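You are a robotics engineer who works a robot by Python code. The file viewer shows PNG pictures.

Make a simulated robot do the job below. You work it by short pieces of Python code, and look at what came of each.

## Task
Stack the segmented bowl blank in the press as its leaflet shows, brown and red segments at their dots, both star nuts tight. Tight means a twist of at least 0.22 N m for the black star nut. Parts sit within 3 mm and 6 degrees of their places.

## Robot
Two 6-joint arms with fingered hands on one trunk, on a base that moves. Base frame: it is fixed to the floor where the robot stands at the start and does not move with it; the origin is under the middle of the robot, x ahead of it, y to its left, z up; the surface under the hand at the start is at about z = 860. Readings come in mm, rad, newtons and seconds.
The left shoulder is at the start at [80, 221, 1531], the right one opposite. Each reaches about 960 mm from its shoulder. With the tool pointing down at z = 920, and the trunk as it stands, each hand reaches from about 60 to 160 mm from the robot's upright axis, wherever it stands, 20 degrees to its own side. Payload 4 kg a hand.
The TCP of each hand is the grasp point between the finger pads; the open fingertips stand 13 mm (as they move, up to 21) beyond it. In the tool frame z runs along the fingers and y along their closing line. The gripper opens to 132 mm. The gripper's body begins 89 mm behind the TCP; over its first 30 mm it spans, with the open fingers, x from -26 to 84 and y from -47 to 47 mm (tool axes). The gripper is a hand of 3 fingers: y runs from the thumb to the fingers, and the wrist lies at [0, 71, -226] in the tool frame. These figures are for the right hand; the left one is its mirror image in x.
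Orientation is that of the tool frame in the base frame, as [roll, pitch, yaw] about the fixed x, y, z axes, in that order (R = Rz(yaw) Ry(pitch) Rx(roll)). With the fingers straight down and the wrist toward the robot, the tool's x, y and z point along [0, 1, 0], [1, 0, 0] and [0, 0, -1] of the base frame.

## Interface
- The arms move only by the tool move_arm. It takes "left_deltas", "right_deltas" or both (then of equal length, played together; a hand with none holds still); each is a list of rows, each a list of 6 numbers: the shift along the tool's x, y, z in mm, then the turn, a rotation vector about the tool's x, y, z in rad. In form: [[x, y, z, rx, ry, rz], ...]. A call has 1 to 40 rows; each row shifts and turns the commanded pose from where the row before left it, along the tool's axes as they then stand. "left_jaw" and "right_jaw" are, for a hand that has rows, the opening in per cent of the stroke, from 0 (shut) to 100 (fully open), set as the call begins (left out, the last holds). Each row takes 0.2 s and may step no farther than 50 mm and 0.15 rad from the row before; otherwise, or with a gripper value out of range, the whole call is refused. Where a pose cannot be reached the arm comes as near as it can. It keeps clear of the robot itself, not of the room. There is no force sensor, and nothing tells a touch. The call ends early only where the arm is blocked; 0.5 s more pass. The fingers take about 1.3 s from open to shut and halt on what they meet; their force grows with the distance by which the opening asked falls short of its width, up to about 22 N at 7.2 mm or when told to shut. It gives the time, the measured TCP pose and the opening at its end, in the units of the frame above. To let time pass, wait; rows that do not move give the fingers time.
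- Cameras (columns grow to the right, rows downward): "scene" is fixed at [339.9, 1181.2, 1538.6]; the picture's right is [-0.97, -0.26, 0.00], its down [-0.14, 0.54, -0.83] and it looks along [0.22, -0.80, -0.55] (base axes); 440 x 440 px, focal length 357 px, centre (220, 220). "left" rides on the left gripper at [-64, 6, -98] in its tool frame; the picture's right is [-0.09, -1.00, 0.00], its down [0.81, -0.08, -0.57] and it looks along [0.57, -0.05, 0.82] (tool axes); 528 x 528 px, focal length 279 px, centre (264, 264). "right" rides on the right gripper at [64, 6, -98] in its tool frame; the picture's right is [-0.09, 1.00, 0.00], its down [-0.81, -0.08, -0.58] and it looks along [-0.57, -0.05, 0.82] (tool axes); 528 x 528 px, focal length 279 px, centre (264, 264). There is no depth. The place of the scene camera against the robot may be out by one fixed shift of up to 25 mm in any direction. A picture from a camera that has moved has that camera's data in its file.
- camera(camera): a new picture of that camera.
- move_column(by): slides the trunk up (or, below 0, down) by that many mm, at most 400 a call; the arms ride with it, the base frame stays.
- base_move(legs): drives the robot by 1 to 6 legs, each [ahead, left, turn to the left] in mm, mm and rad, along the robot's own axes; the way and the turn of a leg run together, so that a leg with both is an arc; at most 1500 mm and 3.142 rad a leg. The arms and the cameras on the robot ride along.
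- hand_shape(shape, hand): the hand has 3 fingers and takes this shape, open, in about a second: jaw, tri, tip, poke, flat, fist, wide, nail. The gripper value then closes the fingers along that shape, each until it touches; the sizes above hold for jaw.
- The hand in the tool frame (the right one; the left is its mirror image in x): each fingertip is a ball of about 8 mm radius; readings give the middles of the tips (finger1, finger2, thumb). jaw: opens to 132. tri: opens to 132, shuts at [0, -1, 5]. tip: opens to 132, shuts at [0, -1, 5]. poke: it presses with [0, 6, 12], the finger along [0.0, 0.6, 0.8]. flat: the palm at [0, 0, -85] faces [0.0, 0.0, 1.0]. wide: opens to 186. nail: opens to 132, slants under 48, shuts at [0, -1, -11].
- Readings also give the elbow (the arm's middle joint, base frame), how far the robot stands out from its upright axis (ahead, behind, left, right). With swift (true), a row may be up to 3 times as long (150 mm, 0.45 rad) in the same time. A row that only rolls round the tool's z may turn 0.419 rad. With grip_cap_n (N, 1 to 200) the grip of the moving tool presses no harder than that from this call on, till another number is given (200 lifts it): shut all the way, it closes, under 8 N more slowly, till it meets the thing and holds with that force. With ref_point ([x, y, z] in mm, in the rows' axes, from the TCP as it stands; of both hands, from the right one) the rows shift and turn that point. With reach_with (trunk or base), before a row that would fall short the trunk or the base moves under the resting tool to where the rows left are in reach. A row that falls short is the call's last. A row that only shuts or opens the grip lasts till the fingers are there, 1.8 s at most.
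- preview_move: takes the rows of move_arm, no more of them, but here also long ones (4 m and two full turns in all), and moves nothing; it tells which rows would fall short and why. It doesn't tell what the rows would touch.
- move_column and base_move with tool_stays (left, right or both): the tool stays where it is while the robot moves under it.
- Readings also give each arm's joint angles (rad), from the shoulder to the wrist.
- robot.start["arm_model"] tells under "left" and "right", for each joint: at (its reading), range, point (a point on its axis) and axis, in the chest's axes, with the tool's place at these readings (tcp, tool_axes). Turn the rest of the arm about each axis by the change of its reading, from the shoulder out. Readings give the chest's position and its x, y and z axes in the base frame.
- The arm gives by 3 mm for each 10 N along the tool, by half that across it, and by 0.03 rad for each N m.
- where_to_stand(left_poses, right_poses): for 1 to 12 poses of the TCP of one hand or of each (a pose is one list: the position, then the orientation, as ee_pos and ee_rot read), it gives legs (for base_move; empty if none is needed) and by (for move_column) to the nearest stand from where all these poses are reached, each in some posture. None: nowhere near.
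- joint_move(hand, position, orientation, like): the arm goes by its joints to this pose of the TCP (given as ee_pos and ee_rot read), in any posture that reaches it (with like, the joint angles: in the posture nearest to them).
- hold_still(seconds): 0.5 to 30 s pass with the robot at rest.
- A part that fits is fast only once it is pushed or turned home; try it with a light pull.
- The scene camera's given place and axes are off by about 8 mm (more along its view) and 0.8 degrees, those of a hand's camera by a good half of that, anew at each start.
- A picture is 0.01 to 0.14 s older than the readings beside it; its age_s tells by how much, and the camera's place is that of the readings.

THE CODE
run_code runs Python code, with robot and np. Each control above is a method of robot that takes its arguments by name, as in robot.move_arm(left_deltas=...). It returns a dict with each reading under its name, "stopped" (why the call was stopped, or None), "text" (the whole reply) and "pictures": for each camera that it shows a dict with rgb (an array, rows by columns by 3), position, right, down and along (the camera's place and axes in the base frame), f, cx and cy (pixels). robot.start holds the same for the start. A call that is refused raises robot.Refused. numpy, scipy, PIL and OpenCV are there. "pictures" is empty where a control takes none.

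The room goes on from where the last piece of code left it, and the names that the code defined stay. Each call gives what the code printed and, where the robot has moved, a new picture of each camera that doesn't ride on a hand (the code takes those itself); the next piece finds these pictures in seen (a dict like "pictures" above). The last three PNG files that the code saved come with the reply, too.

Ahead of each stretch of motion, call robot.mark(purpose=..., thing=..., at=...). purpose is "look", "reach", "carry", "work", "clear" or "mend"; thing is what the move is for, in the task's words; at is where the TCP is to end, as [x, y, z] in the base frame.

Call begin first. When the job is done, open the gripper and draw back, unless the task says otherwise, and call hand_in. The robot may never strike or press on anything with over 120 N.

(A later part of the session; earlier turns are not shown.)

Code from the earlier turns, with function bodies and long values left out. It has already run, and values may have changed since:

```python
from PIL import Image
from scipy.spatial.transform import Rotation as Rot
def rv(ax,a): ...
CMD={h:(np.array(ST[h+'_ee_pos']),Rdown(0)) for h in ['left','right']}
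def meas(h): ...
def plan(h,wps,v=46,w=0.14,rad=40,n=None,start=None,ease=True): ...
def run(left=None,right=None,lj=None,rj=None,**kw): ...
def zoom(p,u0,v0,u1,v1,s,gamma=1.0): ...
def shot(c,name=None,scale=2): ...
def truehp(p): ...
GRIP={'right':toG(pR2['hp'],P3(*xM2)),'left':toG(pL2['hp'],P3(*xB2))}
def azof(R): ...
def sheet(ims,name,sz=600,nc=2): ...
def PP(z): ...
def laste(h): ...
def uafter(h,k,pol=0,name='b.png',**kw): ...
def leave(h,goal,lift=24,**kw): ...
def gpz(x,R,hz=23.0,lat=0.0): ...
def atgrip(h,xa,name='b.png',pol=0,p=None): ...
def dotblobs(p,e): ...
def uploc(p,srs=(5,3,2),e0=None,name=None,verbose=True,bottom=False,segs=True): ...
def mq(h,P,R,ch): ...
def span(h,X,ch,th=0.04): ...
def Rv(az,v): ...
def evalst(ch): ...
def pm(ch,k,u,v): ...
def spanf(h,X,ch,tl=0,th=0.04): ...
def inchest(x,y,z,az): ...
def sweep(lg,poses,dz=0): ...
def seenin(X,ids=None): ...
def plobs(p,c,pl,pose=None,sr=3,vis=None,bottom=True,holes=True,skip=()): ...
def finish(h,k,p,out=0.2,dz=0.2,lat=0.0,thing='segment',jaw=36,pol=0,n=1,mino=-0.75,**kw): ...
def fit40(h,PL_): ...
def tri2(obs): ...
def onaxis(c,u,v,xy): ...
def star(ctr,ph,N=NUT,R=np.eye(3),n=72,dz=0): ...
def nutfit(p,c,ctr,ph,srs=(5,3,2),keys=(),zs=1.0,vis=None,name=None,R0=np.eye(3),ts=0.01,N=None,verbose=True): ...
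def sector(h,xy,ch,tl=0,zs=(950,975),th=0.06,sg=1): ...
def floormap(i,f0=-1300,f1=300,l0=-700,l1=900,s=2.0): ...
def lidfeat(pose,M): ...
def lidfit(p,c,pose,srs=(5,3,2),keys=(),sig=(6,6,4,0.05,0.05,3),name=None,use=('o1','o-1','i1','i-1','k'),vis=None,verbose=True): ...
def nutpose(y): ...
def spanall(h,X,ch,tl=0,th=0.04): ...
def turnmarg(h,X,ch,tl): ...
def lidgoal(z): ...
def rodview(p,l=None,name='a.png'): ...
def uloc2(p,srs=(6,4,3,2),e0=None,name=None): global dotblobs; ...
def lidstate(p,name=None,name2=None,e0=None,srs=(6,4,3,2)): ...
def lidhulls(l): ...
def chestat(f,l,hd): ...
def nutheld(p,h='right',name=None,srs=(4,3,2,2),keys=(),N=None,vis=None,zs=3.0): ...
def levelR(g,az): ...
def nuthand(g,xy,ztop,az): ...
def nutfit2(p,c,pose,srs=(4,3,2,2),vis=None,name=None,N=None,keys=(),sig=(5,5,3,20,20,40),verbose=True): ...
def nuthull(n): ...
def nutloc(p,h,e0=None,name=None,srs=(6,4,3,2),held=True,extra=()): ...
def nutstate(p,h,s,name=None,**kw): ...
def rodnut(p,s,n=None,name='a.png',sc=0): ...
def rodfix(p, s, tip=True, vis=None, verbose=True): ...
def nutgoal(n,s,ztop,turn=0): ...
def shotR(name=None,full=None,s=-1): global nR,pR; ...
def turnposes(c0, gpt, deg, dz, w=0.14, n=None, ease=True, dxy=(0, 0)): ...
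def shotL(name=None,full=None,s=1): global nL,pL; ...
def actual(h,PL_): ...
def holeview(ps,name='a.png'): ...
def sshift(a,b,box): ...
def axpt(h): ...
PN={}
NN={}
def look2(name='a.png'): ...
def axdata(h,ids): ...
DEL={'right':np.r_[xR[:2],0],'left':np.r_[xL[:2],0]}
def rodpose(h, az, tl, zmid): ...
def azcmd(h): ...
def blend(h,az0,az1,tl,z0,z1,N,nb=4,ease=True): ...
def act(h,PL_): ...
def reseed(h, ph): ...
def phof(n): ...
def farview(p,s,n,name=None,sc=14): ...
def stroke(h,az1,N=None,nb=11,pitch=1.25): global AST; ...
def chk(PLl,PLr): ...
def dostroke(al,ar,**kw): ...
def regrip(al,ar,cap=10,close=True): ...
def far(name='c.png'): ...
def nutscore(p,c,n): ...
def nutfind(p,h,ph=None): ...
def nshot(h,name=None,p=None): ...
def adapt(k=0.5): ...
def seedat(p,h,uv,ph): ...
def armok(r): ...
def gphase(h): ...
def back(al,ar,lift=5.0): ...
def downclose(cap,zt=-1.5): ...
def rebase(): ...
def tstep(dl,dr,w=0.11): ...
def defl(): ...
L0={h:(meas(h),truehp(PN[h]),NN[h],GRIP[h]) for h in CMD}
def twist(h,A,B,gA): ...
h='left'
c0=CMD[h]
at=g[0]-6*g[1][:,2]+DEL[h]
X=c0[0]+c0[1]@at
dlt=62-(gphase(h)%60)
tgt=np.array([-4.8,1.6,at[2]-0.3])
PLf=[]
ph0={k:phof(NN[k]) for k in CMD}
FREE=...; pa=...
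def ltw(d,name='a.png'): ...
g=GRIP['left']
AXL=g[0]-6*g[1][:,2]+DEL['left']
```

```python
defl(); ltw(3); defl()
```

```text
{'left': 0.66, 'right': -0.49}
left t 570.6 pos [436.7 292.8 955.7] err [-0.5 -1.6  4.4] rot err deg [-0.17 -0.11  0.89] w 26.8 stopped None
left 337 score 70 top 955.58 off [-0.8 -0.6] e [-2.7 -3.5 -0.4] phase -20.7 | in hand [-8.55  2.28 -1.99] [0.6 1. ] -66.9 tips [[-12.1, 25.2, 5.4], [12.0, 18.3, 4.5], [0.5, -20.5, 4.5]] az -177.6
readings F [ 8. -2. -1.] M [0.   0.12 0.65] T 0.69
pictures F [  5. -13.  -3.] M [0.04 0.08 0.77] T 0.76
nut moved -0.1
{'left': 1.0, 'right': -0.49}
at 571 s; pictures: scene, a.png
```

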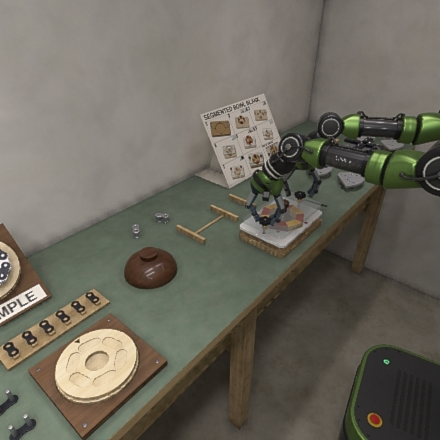

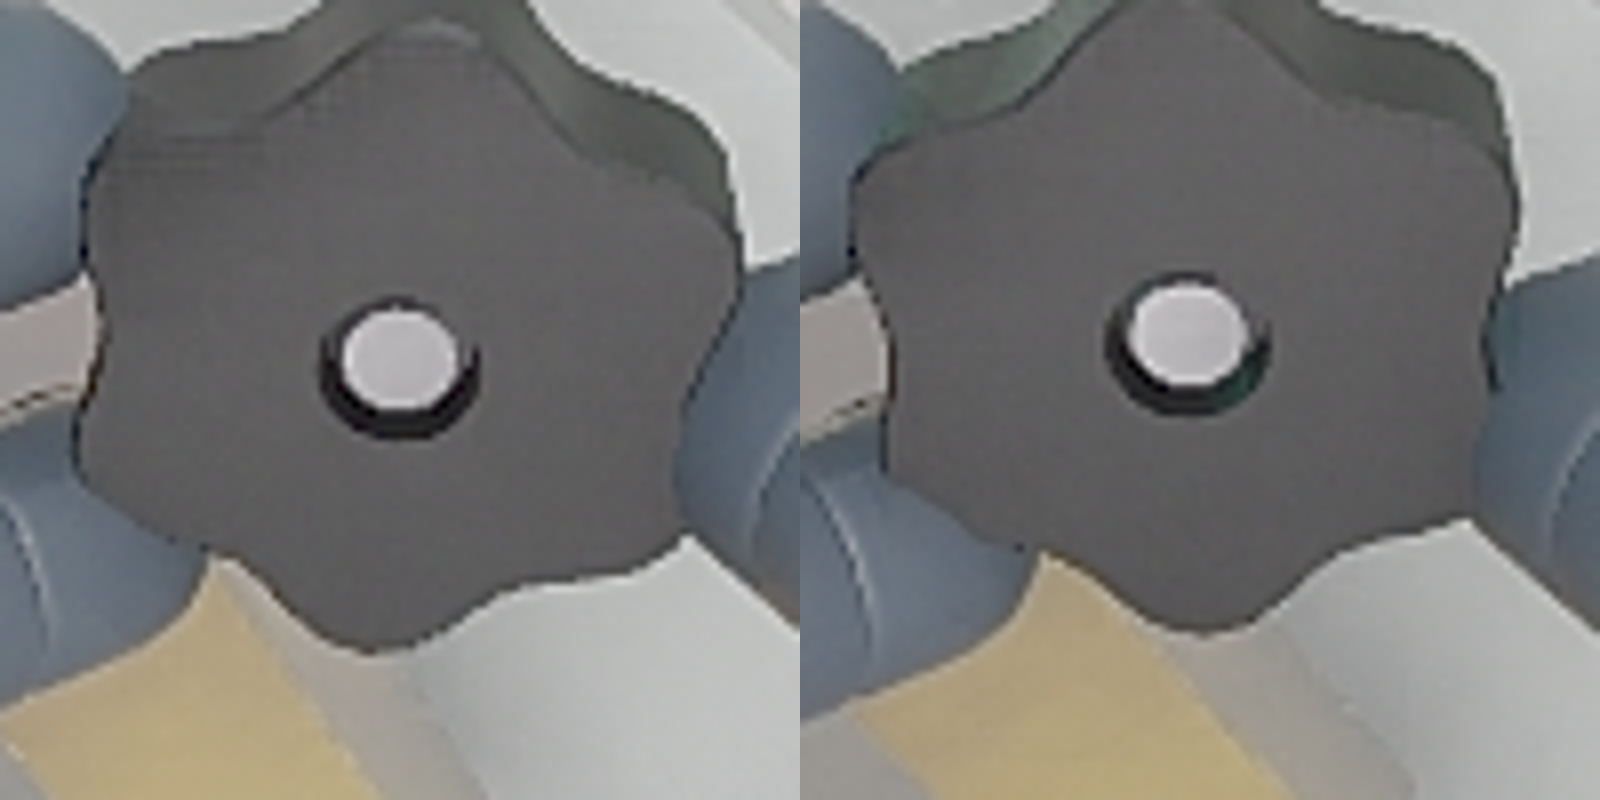

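```python
h='left'; A=(meas(h),truehp(PN[h]),GRIP[h]); p0=phof(NN[h])
robot.mark(purpose='clear',thing='black star nut',at=[float(v) for v in CMD[h][0]+[0,0,60]])
r=run(left=[CMD[h]],lj=54/1.86); reseed(h,p0); nshot(h)
print('spring-back',twist(h,A[0],meas(h),A[2]),twist(h,A[1],truehp(PN[h]),A[2]))
c0=CMD['left']; PLf=plan('left',[(c0[0]+[0,0,65],c0[1])],n=6)
h='right'; c0=CMD[h]; g=GRIP[h]; at=g[0]-6*g[1][:,2]+DEL[h]; X=c0[0]+c0[1]@at
dlt=121.8-(gphase(h)%60); print('swing',dlt,'axis in tool',at)
tgt=np.array([-5.3,1.6,at[2]-1.0]); PR=[]
wt=np.array([0.4,1,1,1,1,1,1,1,0.8,0.3]); fs=np.cumsum(wt)/wt.sum()
for f,up in zip(fs,[2.5,3.5,3.5,3.5,3.5,3.5,3.5,3.5,3,0]):
    Rf=rv([0,0,1],np.radians(dlt)*f)@c0[1]; a=at+(tgt-at)*f; PR.append((X-Rf@a+[0,0,up],Rf))
PLf=list(PLf)+[PLf[-1]]*(len(PR)-len(PLf))
print(azof(PR[-1][1]), chk(PLf,PR))
```

```text
left t 571.7 pos [436.2 295.  953.5] err [-1.   0.6  2.2] rot err deg [-0.17 -0.11 -0.2 ] w 54.7 stopped None
left 338 score 76 top 955.73 off [-0.8 -0.7] e [-1.6 -4.  -0.6] phase -20.8 | in hand [-5.95  0.72 -2.59] [0.7 0.8] -67.9 tips [[-12.1, 34.7, 6.1], [11.9, 35.5, 5.0], [-0.3, -35.7, 4.3]] az -178.7
spring-back (array([ 0.5, -2.2,  2.2]), array([  3., -15.,   7.]), array([-0.  , -0.  ,  0.63]), np.float64(0.6)) (array([ 1.8, -2.4,  0.4]), array([ 12., -16.,   1.]), array([-0.03, -0.09,  0.6 ]), np.float64(0.61))
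swing 68.37786811712819 axis in tool [-6.91   1.002  4.993]
margins [np.float64(0.39), np.float64(0.24)] steps [np.float64(0.0), np.float64(0.14)]
rows 10 arm gap 100.0 every row is in reach
-96.6221318828718 True
at 572 s; pictures: scene
```

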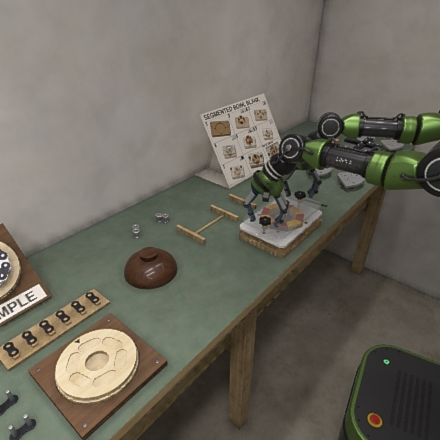

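```python
p0=phof(NN['right'])
robot.mark(purpose='reach',thing='black star nut',at=[float(v) for v in PR[-1][0]])
r=run(left=PLf,right=PR)
if not r['stopped']:
    reseed('right',p0); pa=nshot('right'); FREE=(meas('right'),truehp(pa),CMD['right']); print((azof(truehp(pa)[1])-azcmd('right')+180)%360-180)
    pl=shot('left')
    sheet([zoom(pl,0,0,528,528,1.5,0.8),zoom(pa,0,0,528,528,1.5,0.8)],'a.png',792,2)
```

```text
left t 574.3 pos [ 437.7  294.3 1019.8] err [ 0.5 -0.1  3.5] rot err deg [-0.17 -0.11 -0.2 ] w 54.0 stopped None
right t 574.3 pos [352.3 112.3 952.8] err [0.2 0.6 4. ] rot err deg [ 0.06 -0.12 -0.37] w 55.2 stopped None
right 339 score 80 top 954.55 off [-0.9 -0.1] e [ 0.1 -1.  -0.7] phase 111.2 | in hand [-4.38  1.51 -2.47] [-0.8  1.7] -118.4 tips [[12.4, 35.9, 4.7], [-11.8, 35.4, 5.0], [-0.4, -37.5, 3.9]] az -97.1
-0.5411556959802795
Traceback (most recent call last):
  File "code378", line 7, in <module>
    sheet([zoom(pl,0,0,528,528,1.5,0.8),zoom(pa,0,0,528,528,1.5,0.8)],'a.png',792,2)
           ~~~~^^^^^^^^^^^^^^^^^^^^^^^^
  File "code22", line 11, in zoom
    im=Image.fromarray(a).crop((u0,v0,u1,v1)); return im.resize((im.width*s,im.height*s),Image.BICUBIC)
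                                                      ~~~~~~~~~^^^^^^^^^^^^^^^^^^^^^^^^^^^^^^^^^^^^^^^^
TypeError: 'float' object cannot be interpreted as an integer
at 574 s; pictures: scene
```

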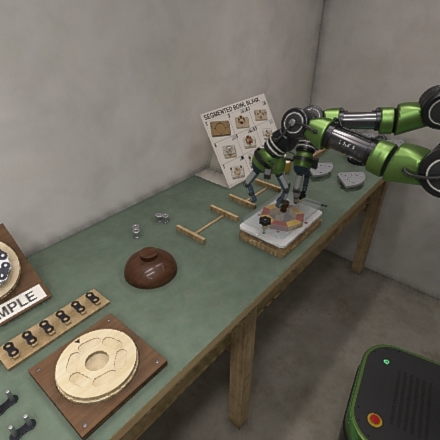

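```python
def rtw(d,name='a.png'):
    h='right'; p0=phof(NN[h]); n=max(2,int(np.ceil(np.radians(d)/0.11+1)))
    P=turnposes(CMD[h],AXR,-d,-1.25*d/360,n=n)
    if not chk([CMD['left']]*len(P),P): return
    robot.mark(purpose='work',thing='black star nut',at=[float(v) for v in P[-1][0]])
    r=run(right=P); p=nshot(h); holeview([pa,p],name)
    def rel(A,c): return (A[0]-c[0], Rot.from_matrix(A[1]@c[1].T).as_rotvec())
    for lab,A,B in (('readings',meas(h),FREE[0]),('pictures',truehp(p),FREE[1])):
        a=rel(A,CMD[h]); b=rel(B,FREE[2]); F=(a[0]-b[0])/0.15; M=(a[1]-b[1])/0.03; g=GRIP[h]
        r_=A[1]@(g[0]-6*g[1][:,2]+DEL[h])/1000
        print(lab,'F',F.round(0),'M',M.round(2),'T',(M[2]-np.cross(r_,F)[2]).round(2))
    print('nut moved',round(phof(NN[h])-p0,1))
g=GRIP['right']; AXR=g[0]-6*g[1][:,2]+DEL['right']
robot.mark(purpose='work',thing='black star nut',at=[float(v) for v in CMD['right'][0]])
r=run(right=[CMD['right']],rj=0); pa=nshot('right')
rtw(15)
```

```text
right t 576.1 pos [353.1 111.7 952.7] err [1.  0.  3.9] rot err deg [ 0.06 -0.12 -0.43] w 27.9 stopped None
right 341 score 76 top 954.32 off [-0.9 -0.1] e [ 0.2  0.4 -0.4] phase 111.3 | in hand [-4.97  0.67 -2.23] [-0.6  2. ] -118.4 tips [[11.7, 18.8, 4.7], [-12.5, 25.6, 5.3], [0.1, -22.0, 3.7]] az -97.0
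margins [np.float64(0.39), np.float64(0.6)] steps [np.float64(0.0), np.float64(0.087)]
rows 4 arm gap 101.0 every row is in reach
right t 577.3 pos [354.7 110.9 953.4] err [2.1 0.6 4.6] rot err deg [0.11 0.08 0.71] w 27.5 stopped None
right 342 score 73 top 954.29 off [-0.9 -0. ] e [-1.2  0.6 -2.1] phase 105.1 | in hand [-6.21  2.07 -2.78] [-0.8  2.4] -126.1 tips [[11.8, 15.9, 4.0], [-12.5, 25.6, 5.3], [0.0, -19.9, 2.4]] az -110.9
readings F [13. -0.  4.] M [0.03 0.12 0.63] T 0.61
pictures F [10.  1. -4.] M [-0.03  0.12  0.73] T 0.73
nut moved -6.1
at 577 s; pictures: scene, a.png
```

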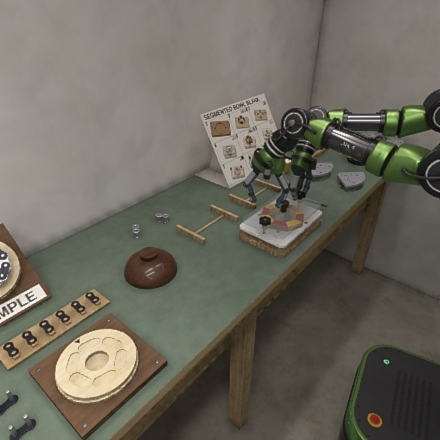

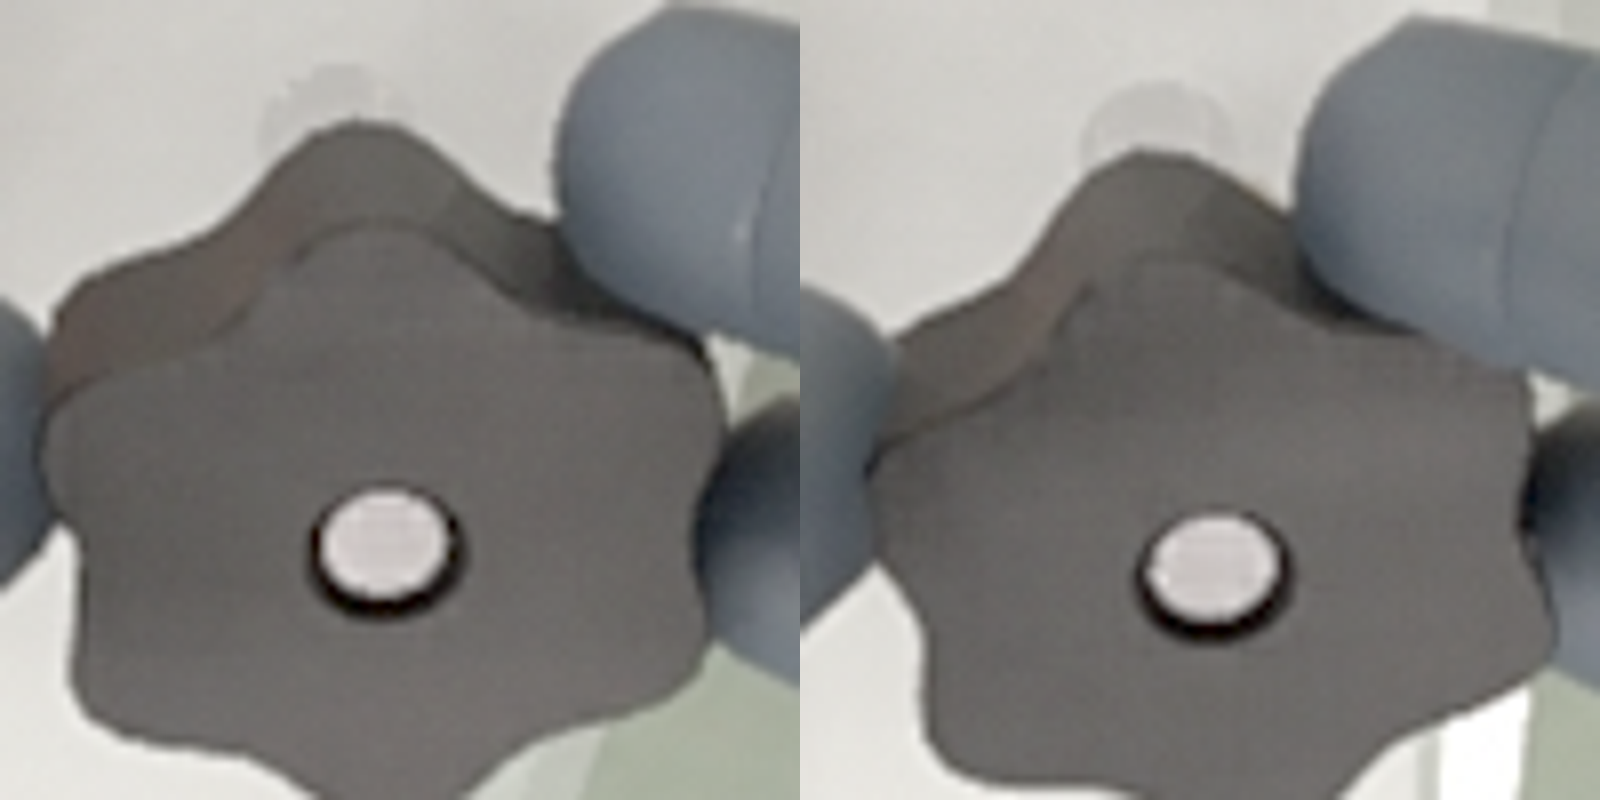

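```python
h='right'; A=(meas(h),truehp(PN[h]),GRIP[h]); p0=phof(NN[h])
fw=np.array([np.cos(-0.243),np.sin(-0.243),0])
cR=CMD['right']; cL=CMD['left']
endR=(cR[0]+[0,0,150]-110*fw,cR[1]); endL=(cL[0]+[0,0,85]-110*fw,cL[1])
robot.mark(purpose='clear',thing='black star nuts',at=[float(v) for v in endR[0]])
r=run(right=[CMD[h]],rj=54/1.32); reseed(h,p0); nshot(h)
print('spring-back',twist(h,A[0],meas(h),A[2]),twist(h,A[1],truehp(PN[h]),A[2]),'nut moved',round(phof(NN[h])-p0,1))
up=[6,22,46,72,98,120,137,147,150]; bk=[0,0,0,4,20,48,78,101,110]
PR=[(cR[0]+[0,0,u]-b*fw,cR[1]) for u,b in zip(up,bk)]
PLf=[(cL[0]+[0,0,max(0,u-65)]-b*fw,cL[1]) for u,b in zip(up,bk)]
print(chk(PLf,PR))
```

```text
right t 578.7 pos [353.1 109.4 952.1] err [ 0.5 -0.9  3.3] rot err deg [ 0.1   0.21 -0.38] w 55.7 stopped None
right 343 score 76 top 954.4 off [-0.8 -0.1] e [-1.2  1.3 -0.6] phase 105.2 | in hand [-4.12  1.11 -2.77] [-1.1  1.9] -127.1 tips [[12.6, 36.5, 6.0], [-11.8, 35.0, 5.4], [0.6, -36.6, 4.1]] az -111.9
spring-back (array([1.6, 1.5, 1.3]), array([11., 10.,  4.]), array([ 0.01, -0.07,  0.63]), np.float64(0.69)) (array([ 2.3,  0.2, -0.2]), array([15.,  2., -1.]), array([-0.02, -0.05,  0.61]), np.float64(0.61)) nut moved 0.0
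margins [np.float64(0.33), np.float64(0.3)] steps [np.float64(0.0), np.float64(0.0)]
rows 9 arm gap 96.0 every row is in reach
True
at 579 s; pictures: scene
```

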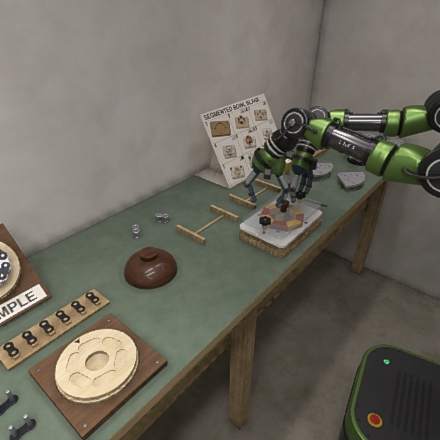

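```python
robot.mark(purpose='clear',thing='press',at=[float(v) for v in PR[-1][0]])
r=run(left=PLf,right=PR)
pl=shot('left'); pr=shot('right'); ps_=shot('scene')
sheet([zoom(pl,0,0,528,528,2,0.8),zoom(pr,0,0,528,528,2,0.8)],'a.png',1000,2)
zoom(ps_,150,80,390,280,5,0.9).save('b.png')
```

```text
left t 580.8 pos [ 329.9  319.7 1104.7] err [-0.6 -1.2  3.4] rot err deg [-0.28 -0.17 -0.2 ] w 54.0 stopped None
right t 580.8 pos [ 246.8  136.3 1101.4] err [ 1.  -0.5  2.6] rot err deg [-0.09  0.04 -0.21] w 55.0 stopped None
at 581 s; pictures: scene, a.png, b.png
```

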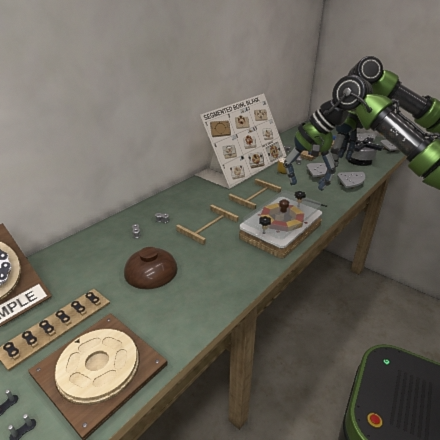

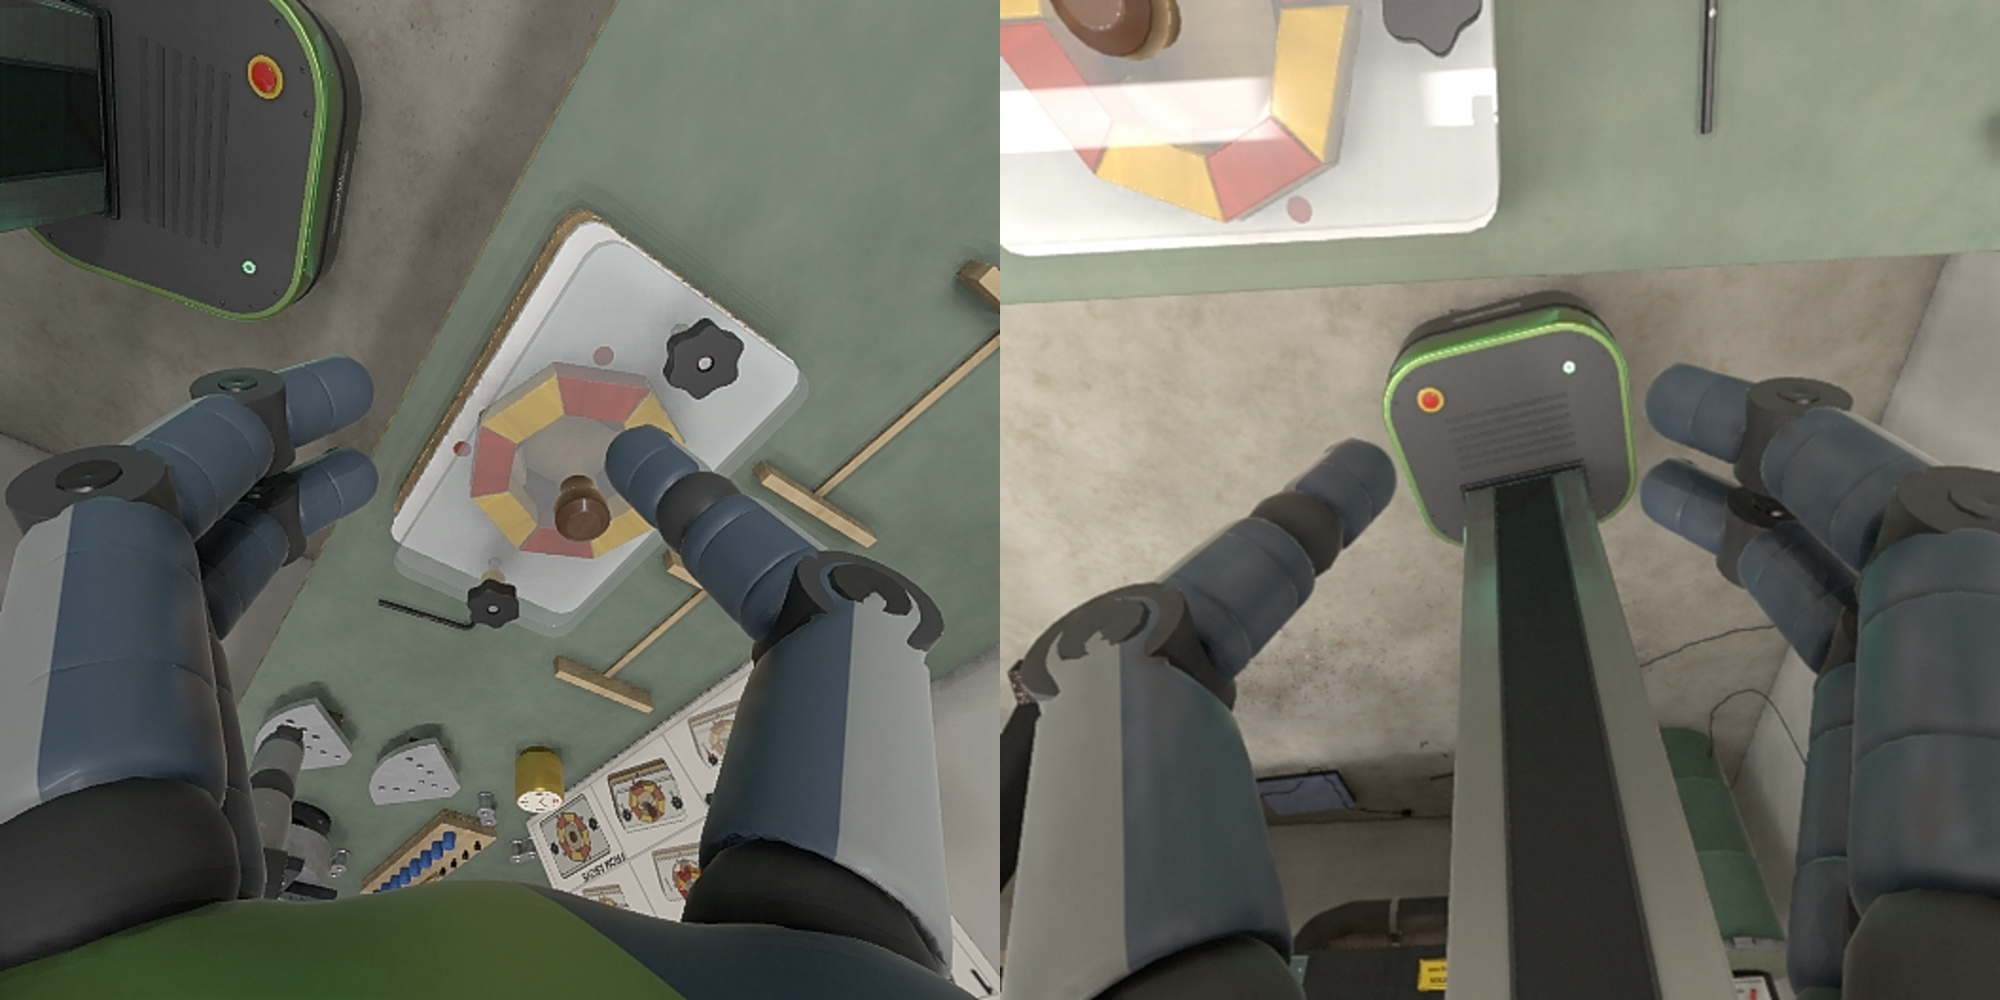

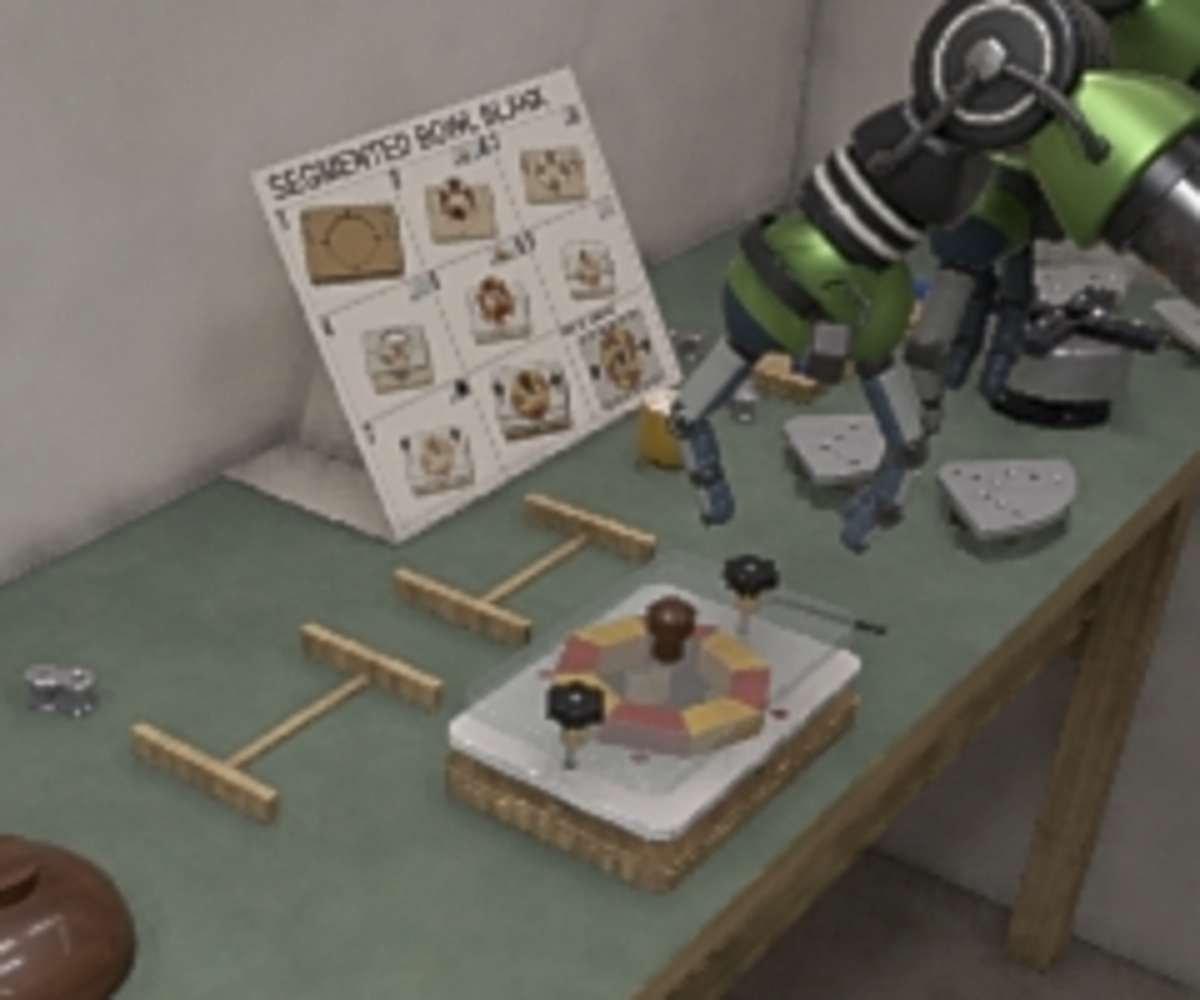

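```python
s0=robot.start['pictures']['scene']
a=Image.fromarray(np.asarray(s0['rgb']).astype('uint8')).crop((0,80,440,440)).resize((1100,900),Image.BICUBIC)
b=Image.fromarray(np.asarray(ps_['rgb']).astype('uint8')).crop((0,80,440,440)).resize((1100,900),Image.BICUBIC)
im=Image.new('RGB',(2200,900)); im.paste(a,(0,0)); im.paste(b,(1100,0)); im.save('a.png')
zoom(pl,195,100,435,345,5,0.8).save('b.png')
```

```text
at 581 s; pictures: b.png
```

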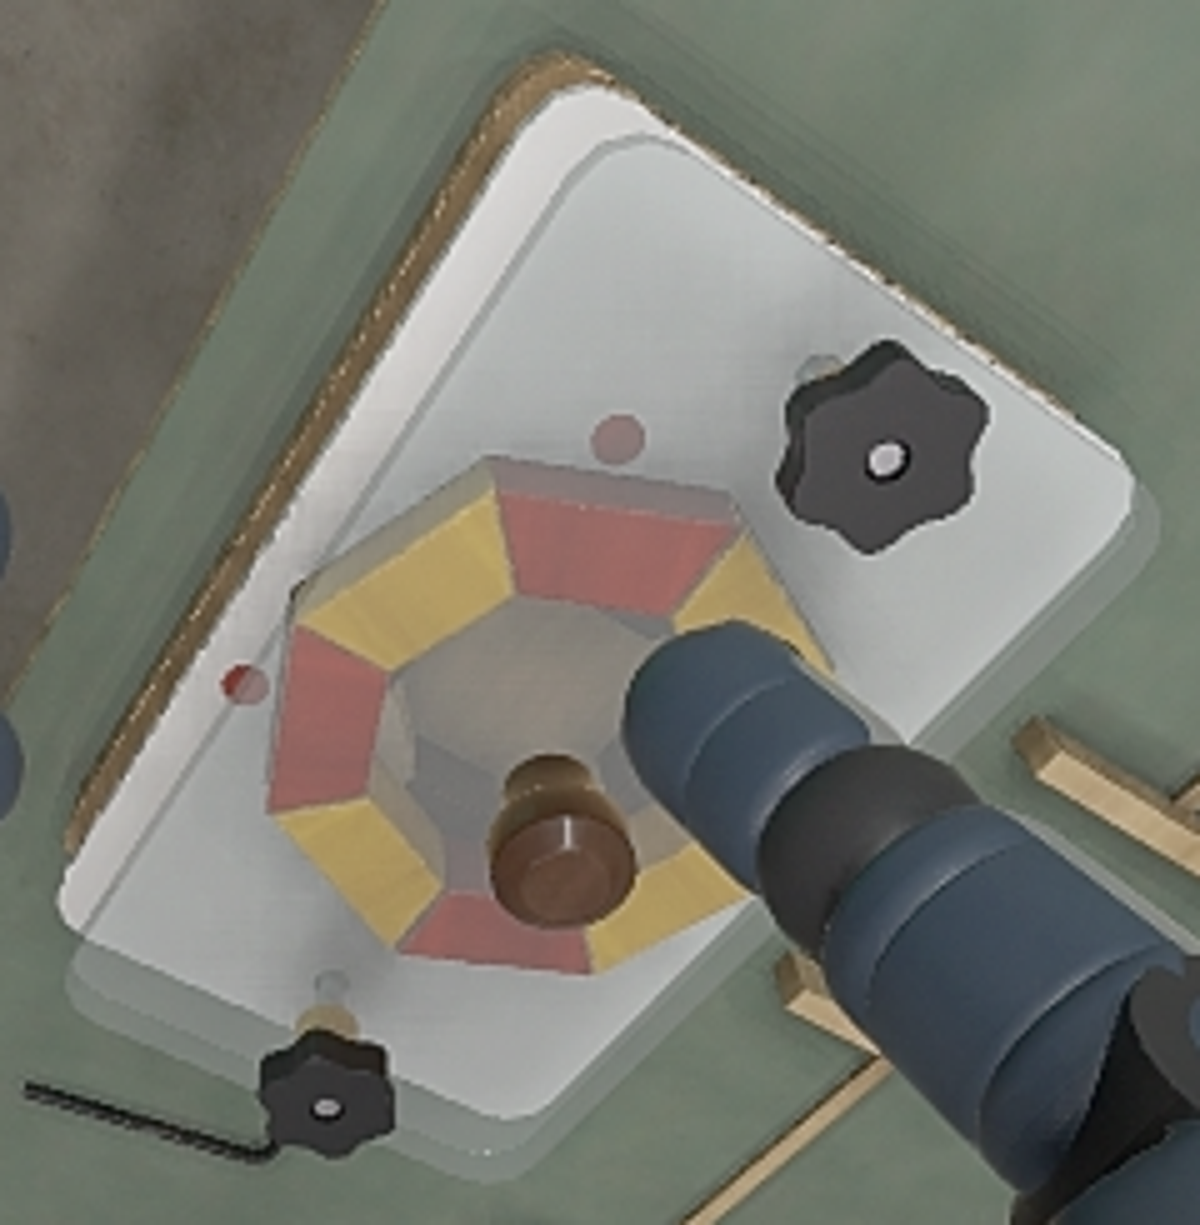

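```python
im.resize((1760,720),Image.LANCZOS).save('c.png')
```

```text
at 581 s; pictures: c.png
```

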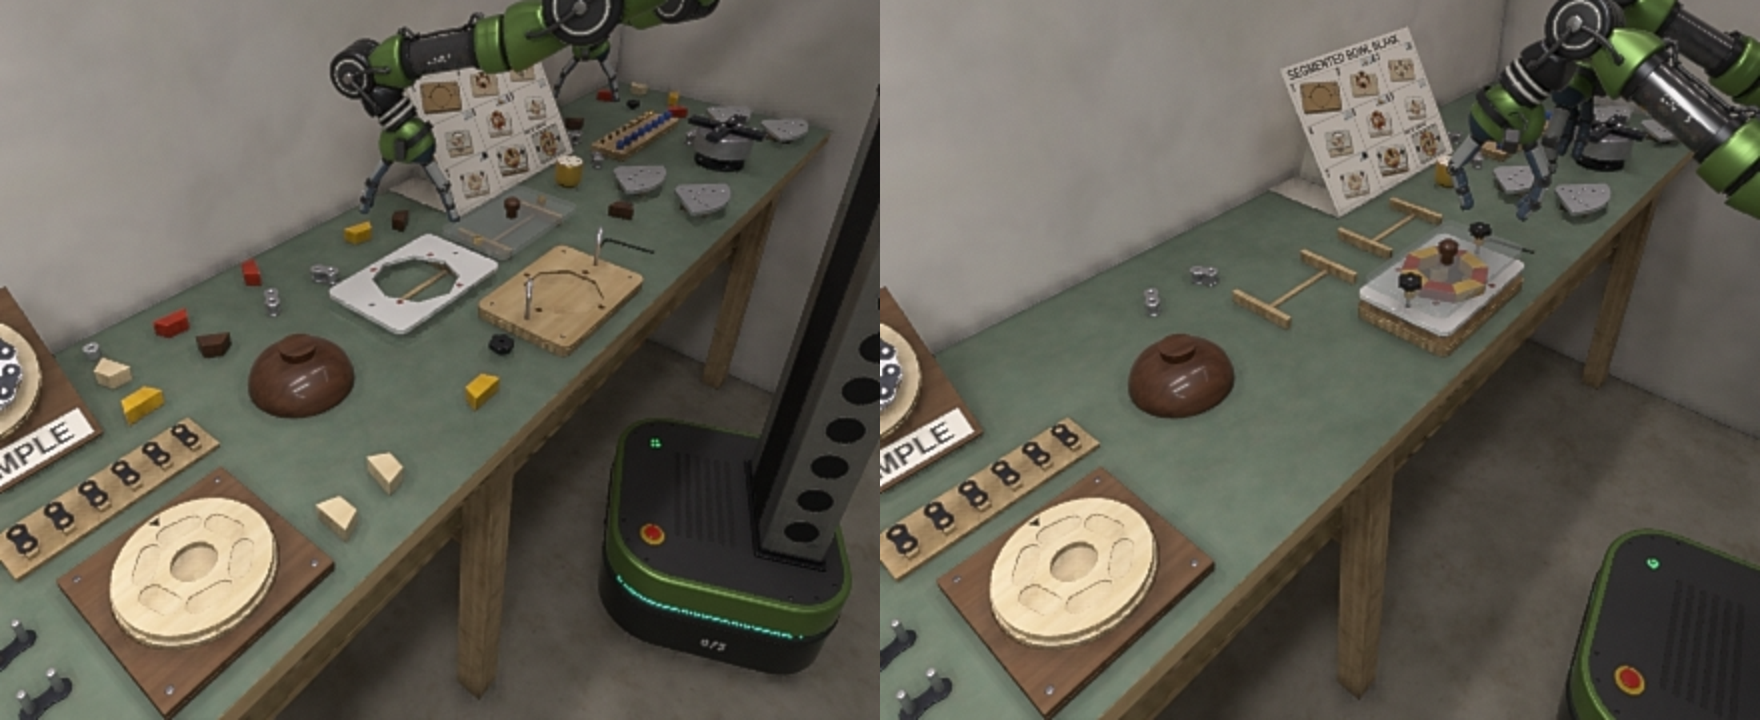

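Request:
hand_in()

```text
Handed in.
```

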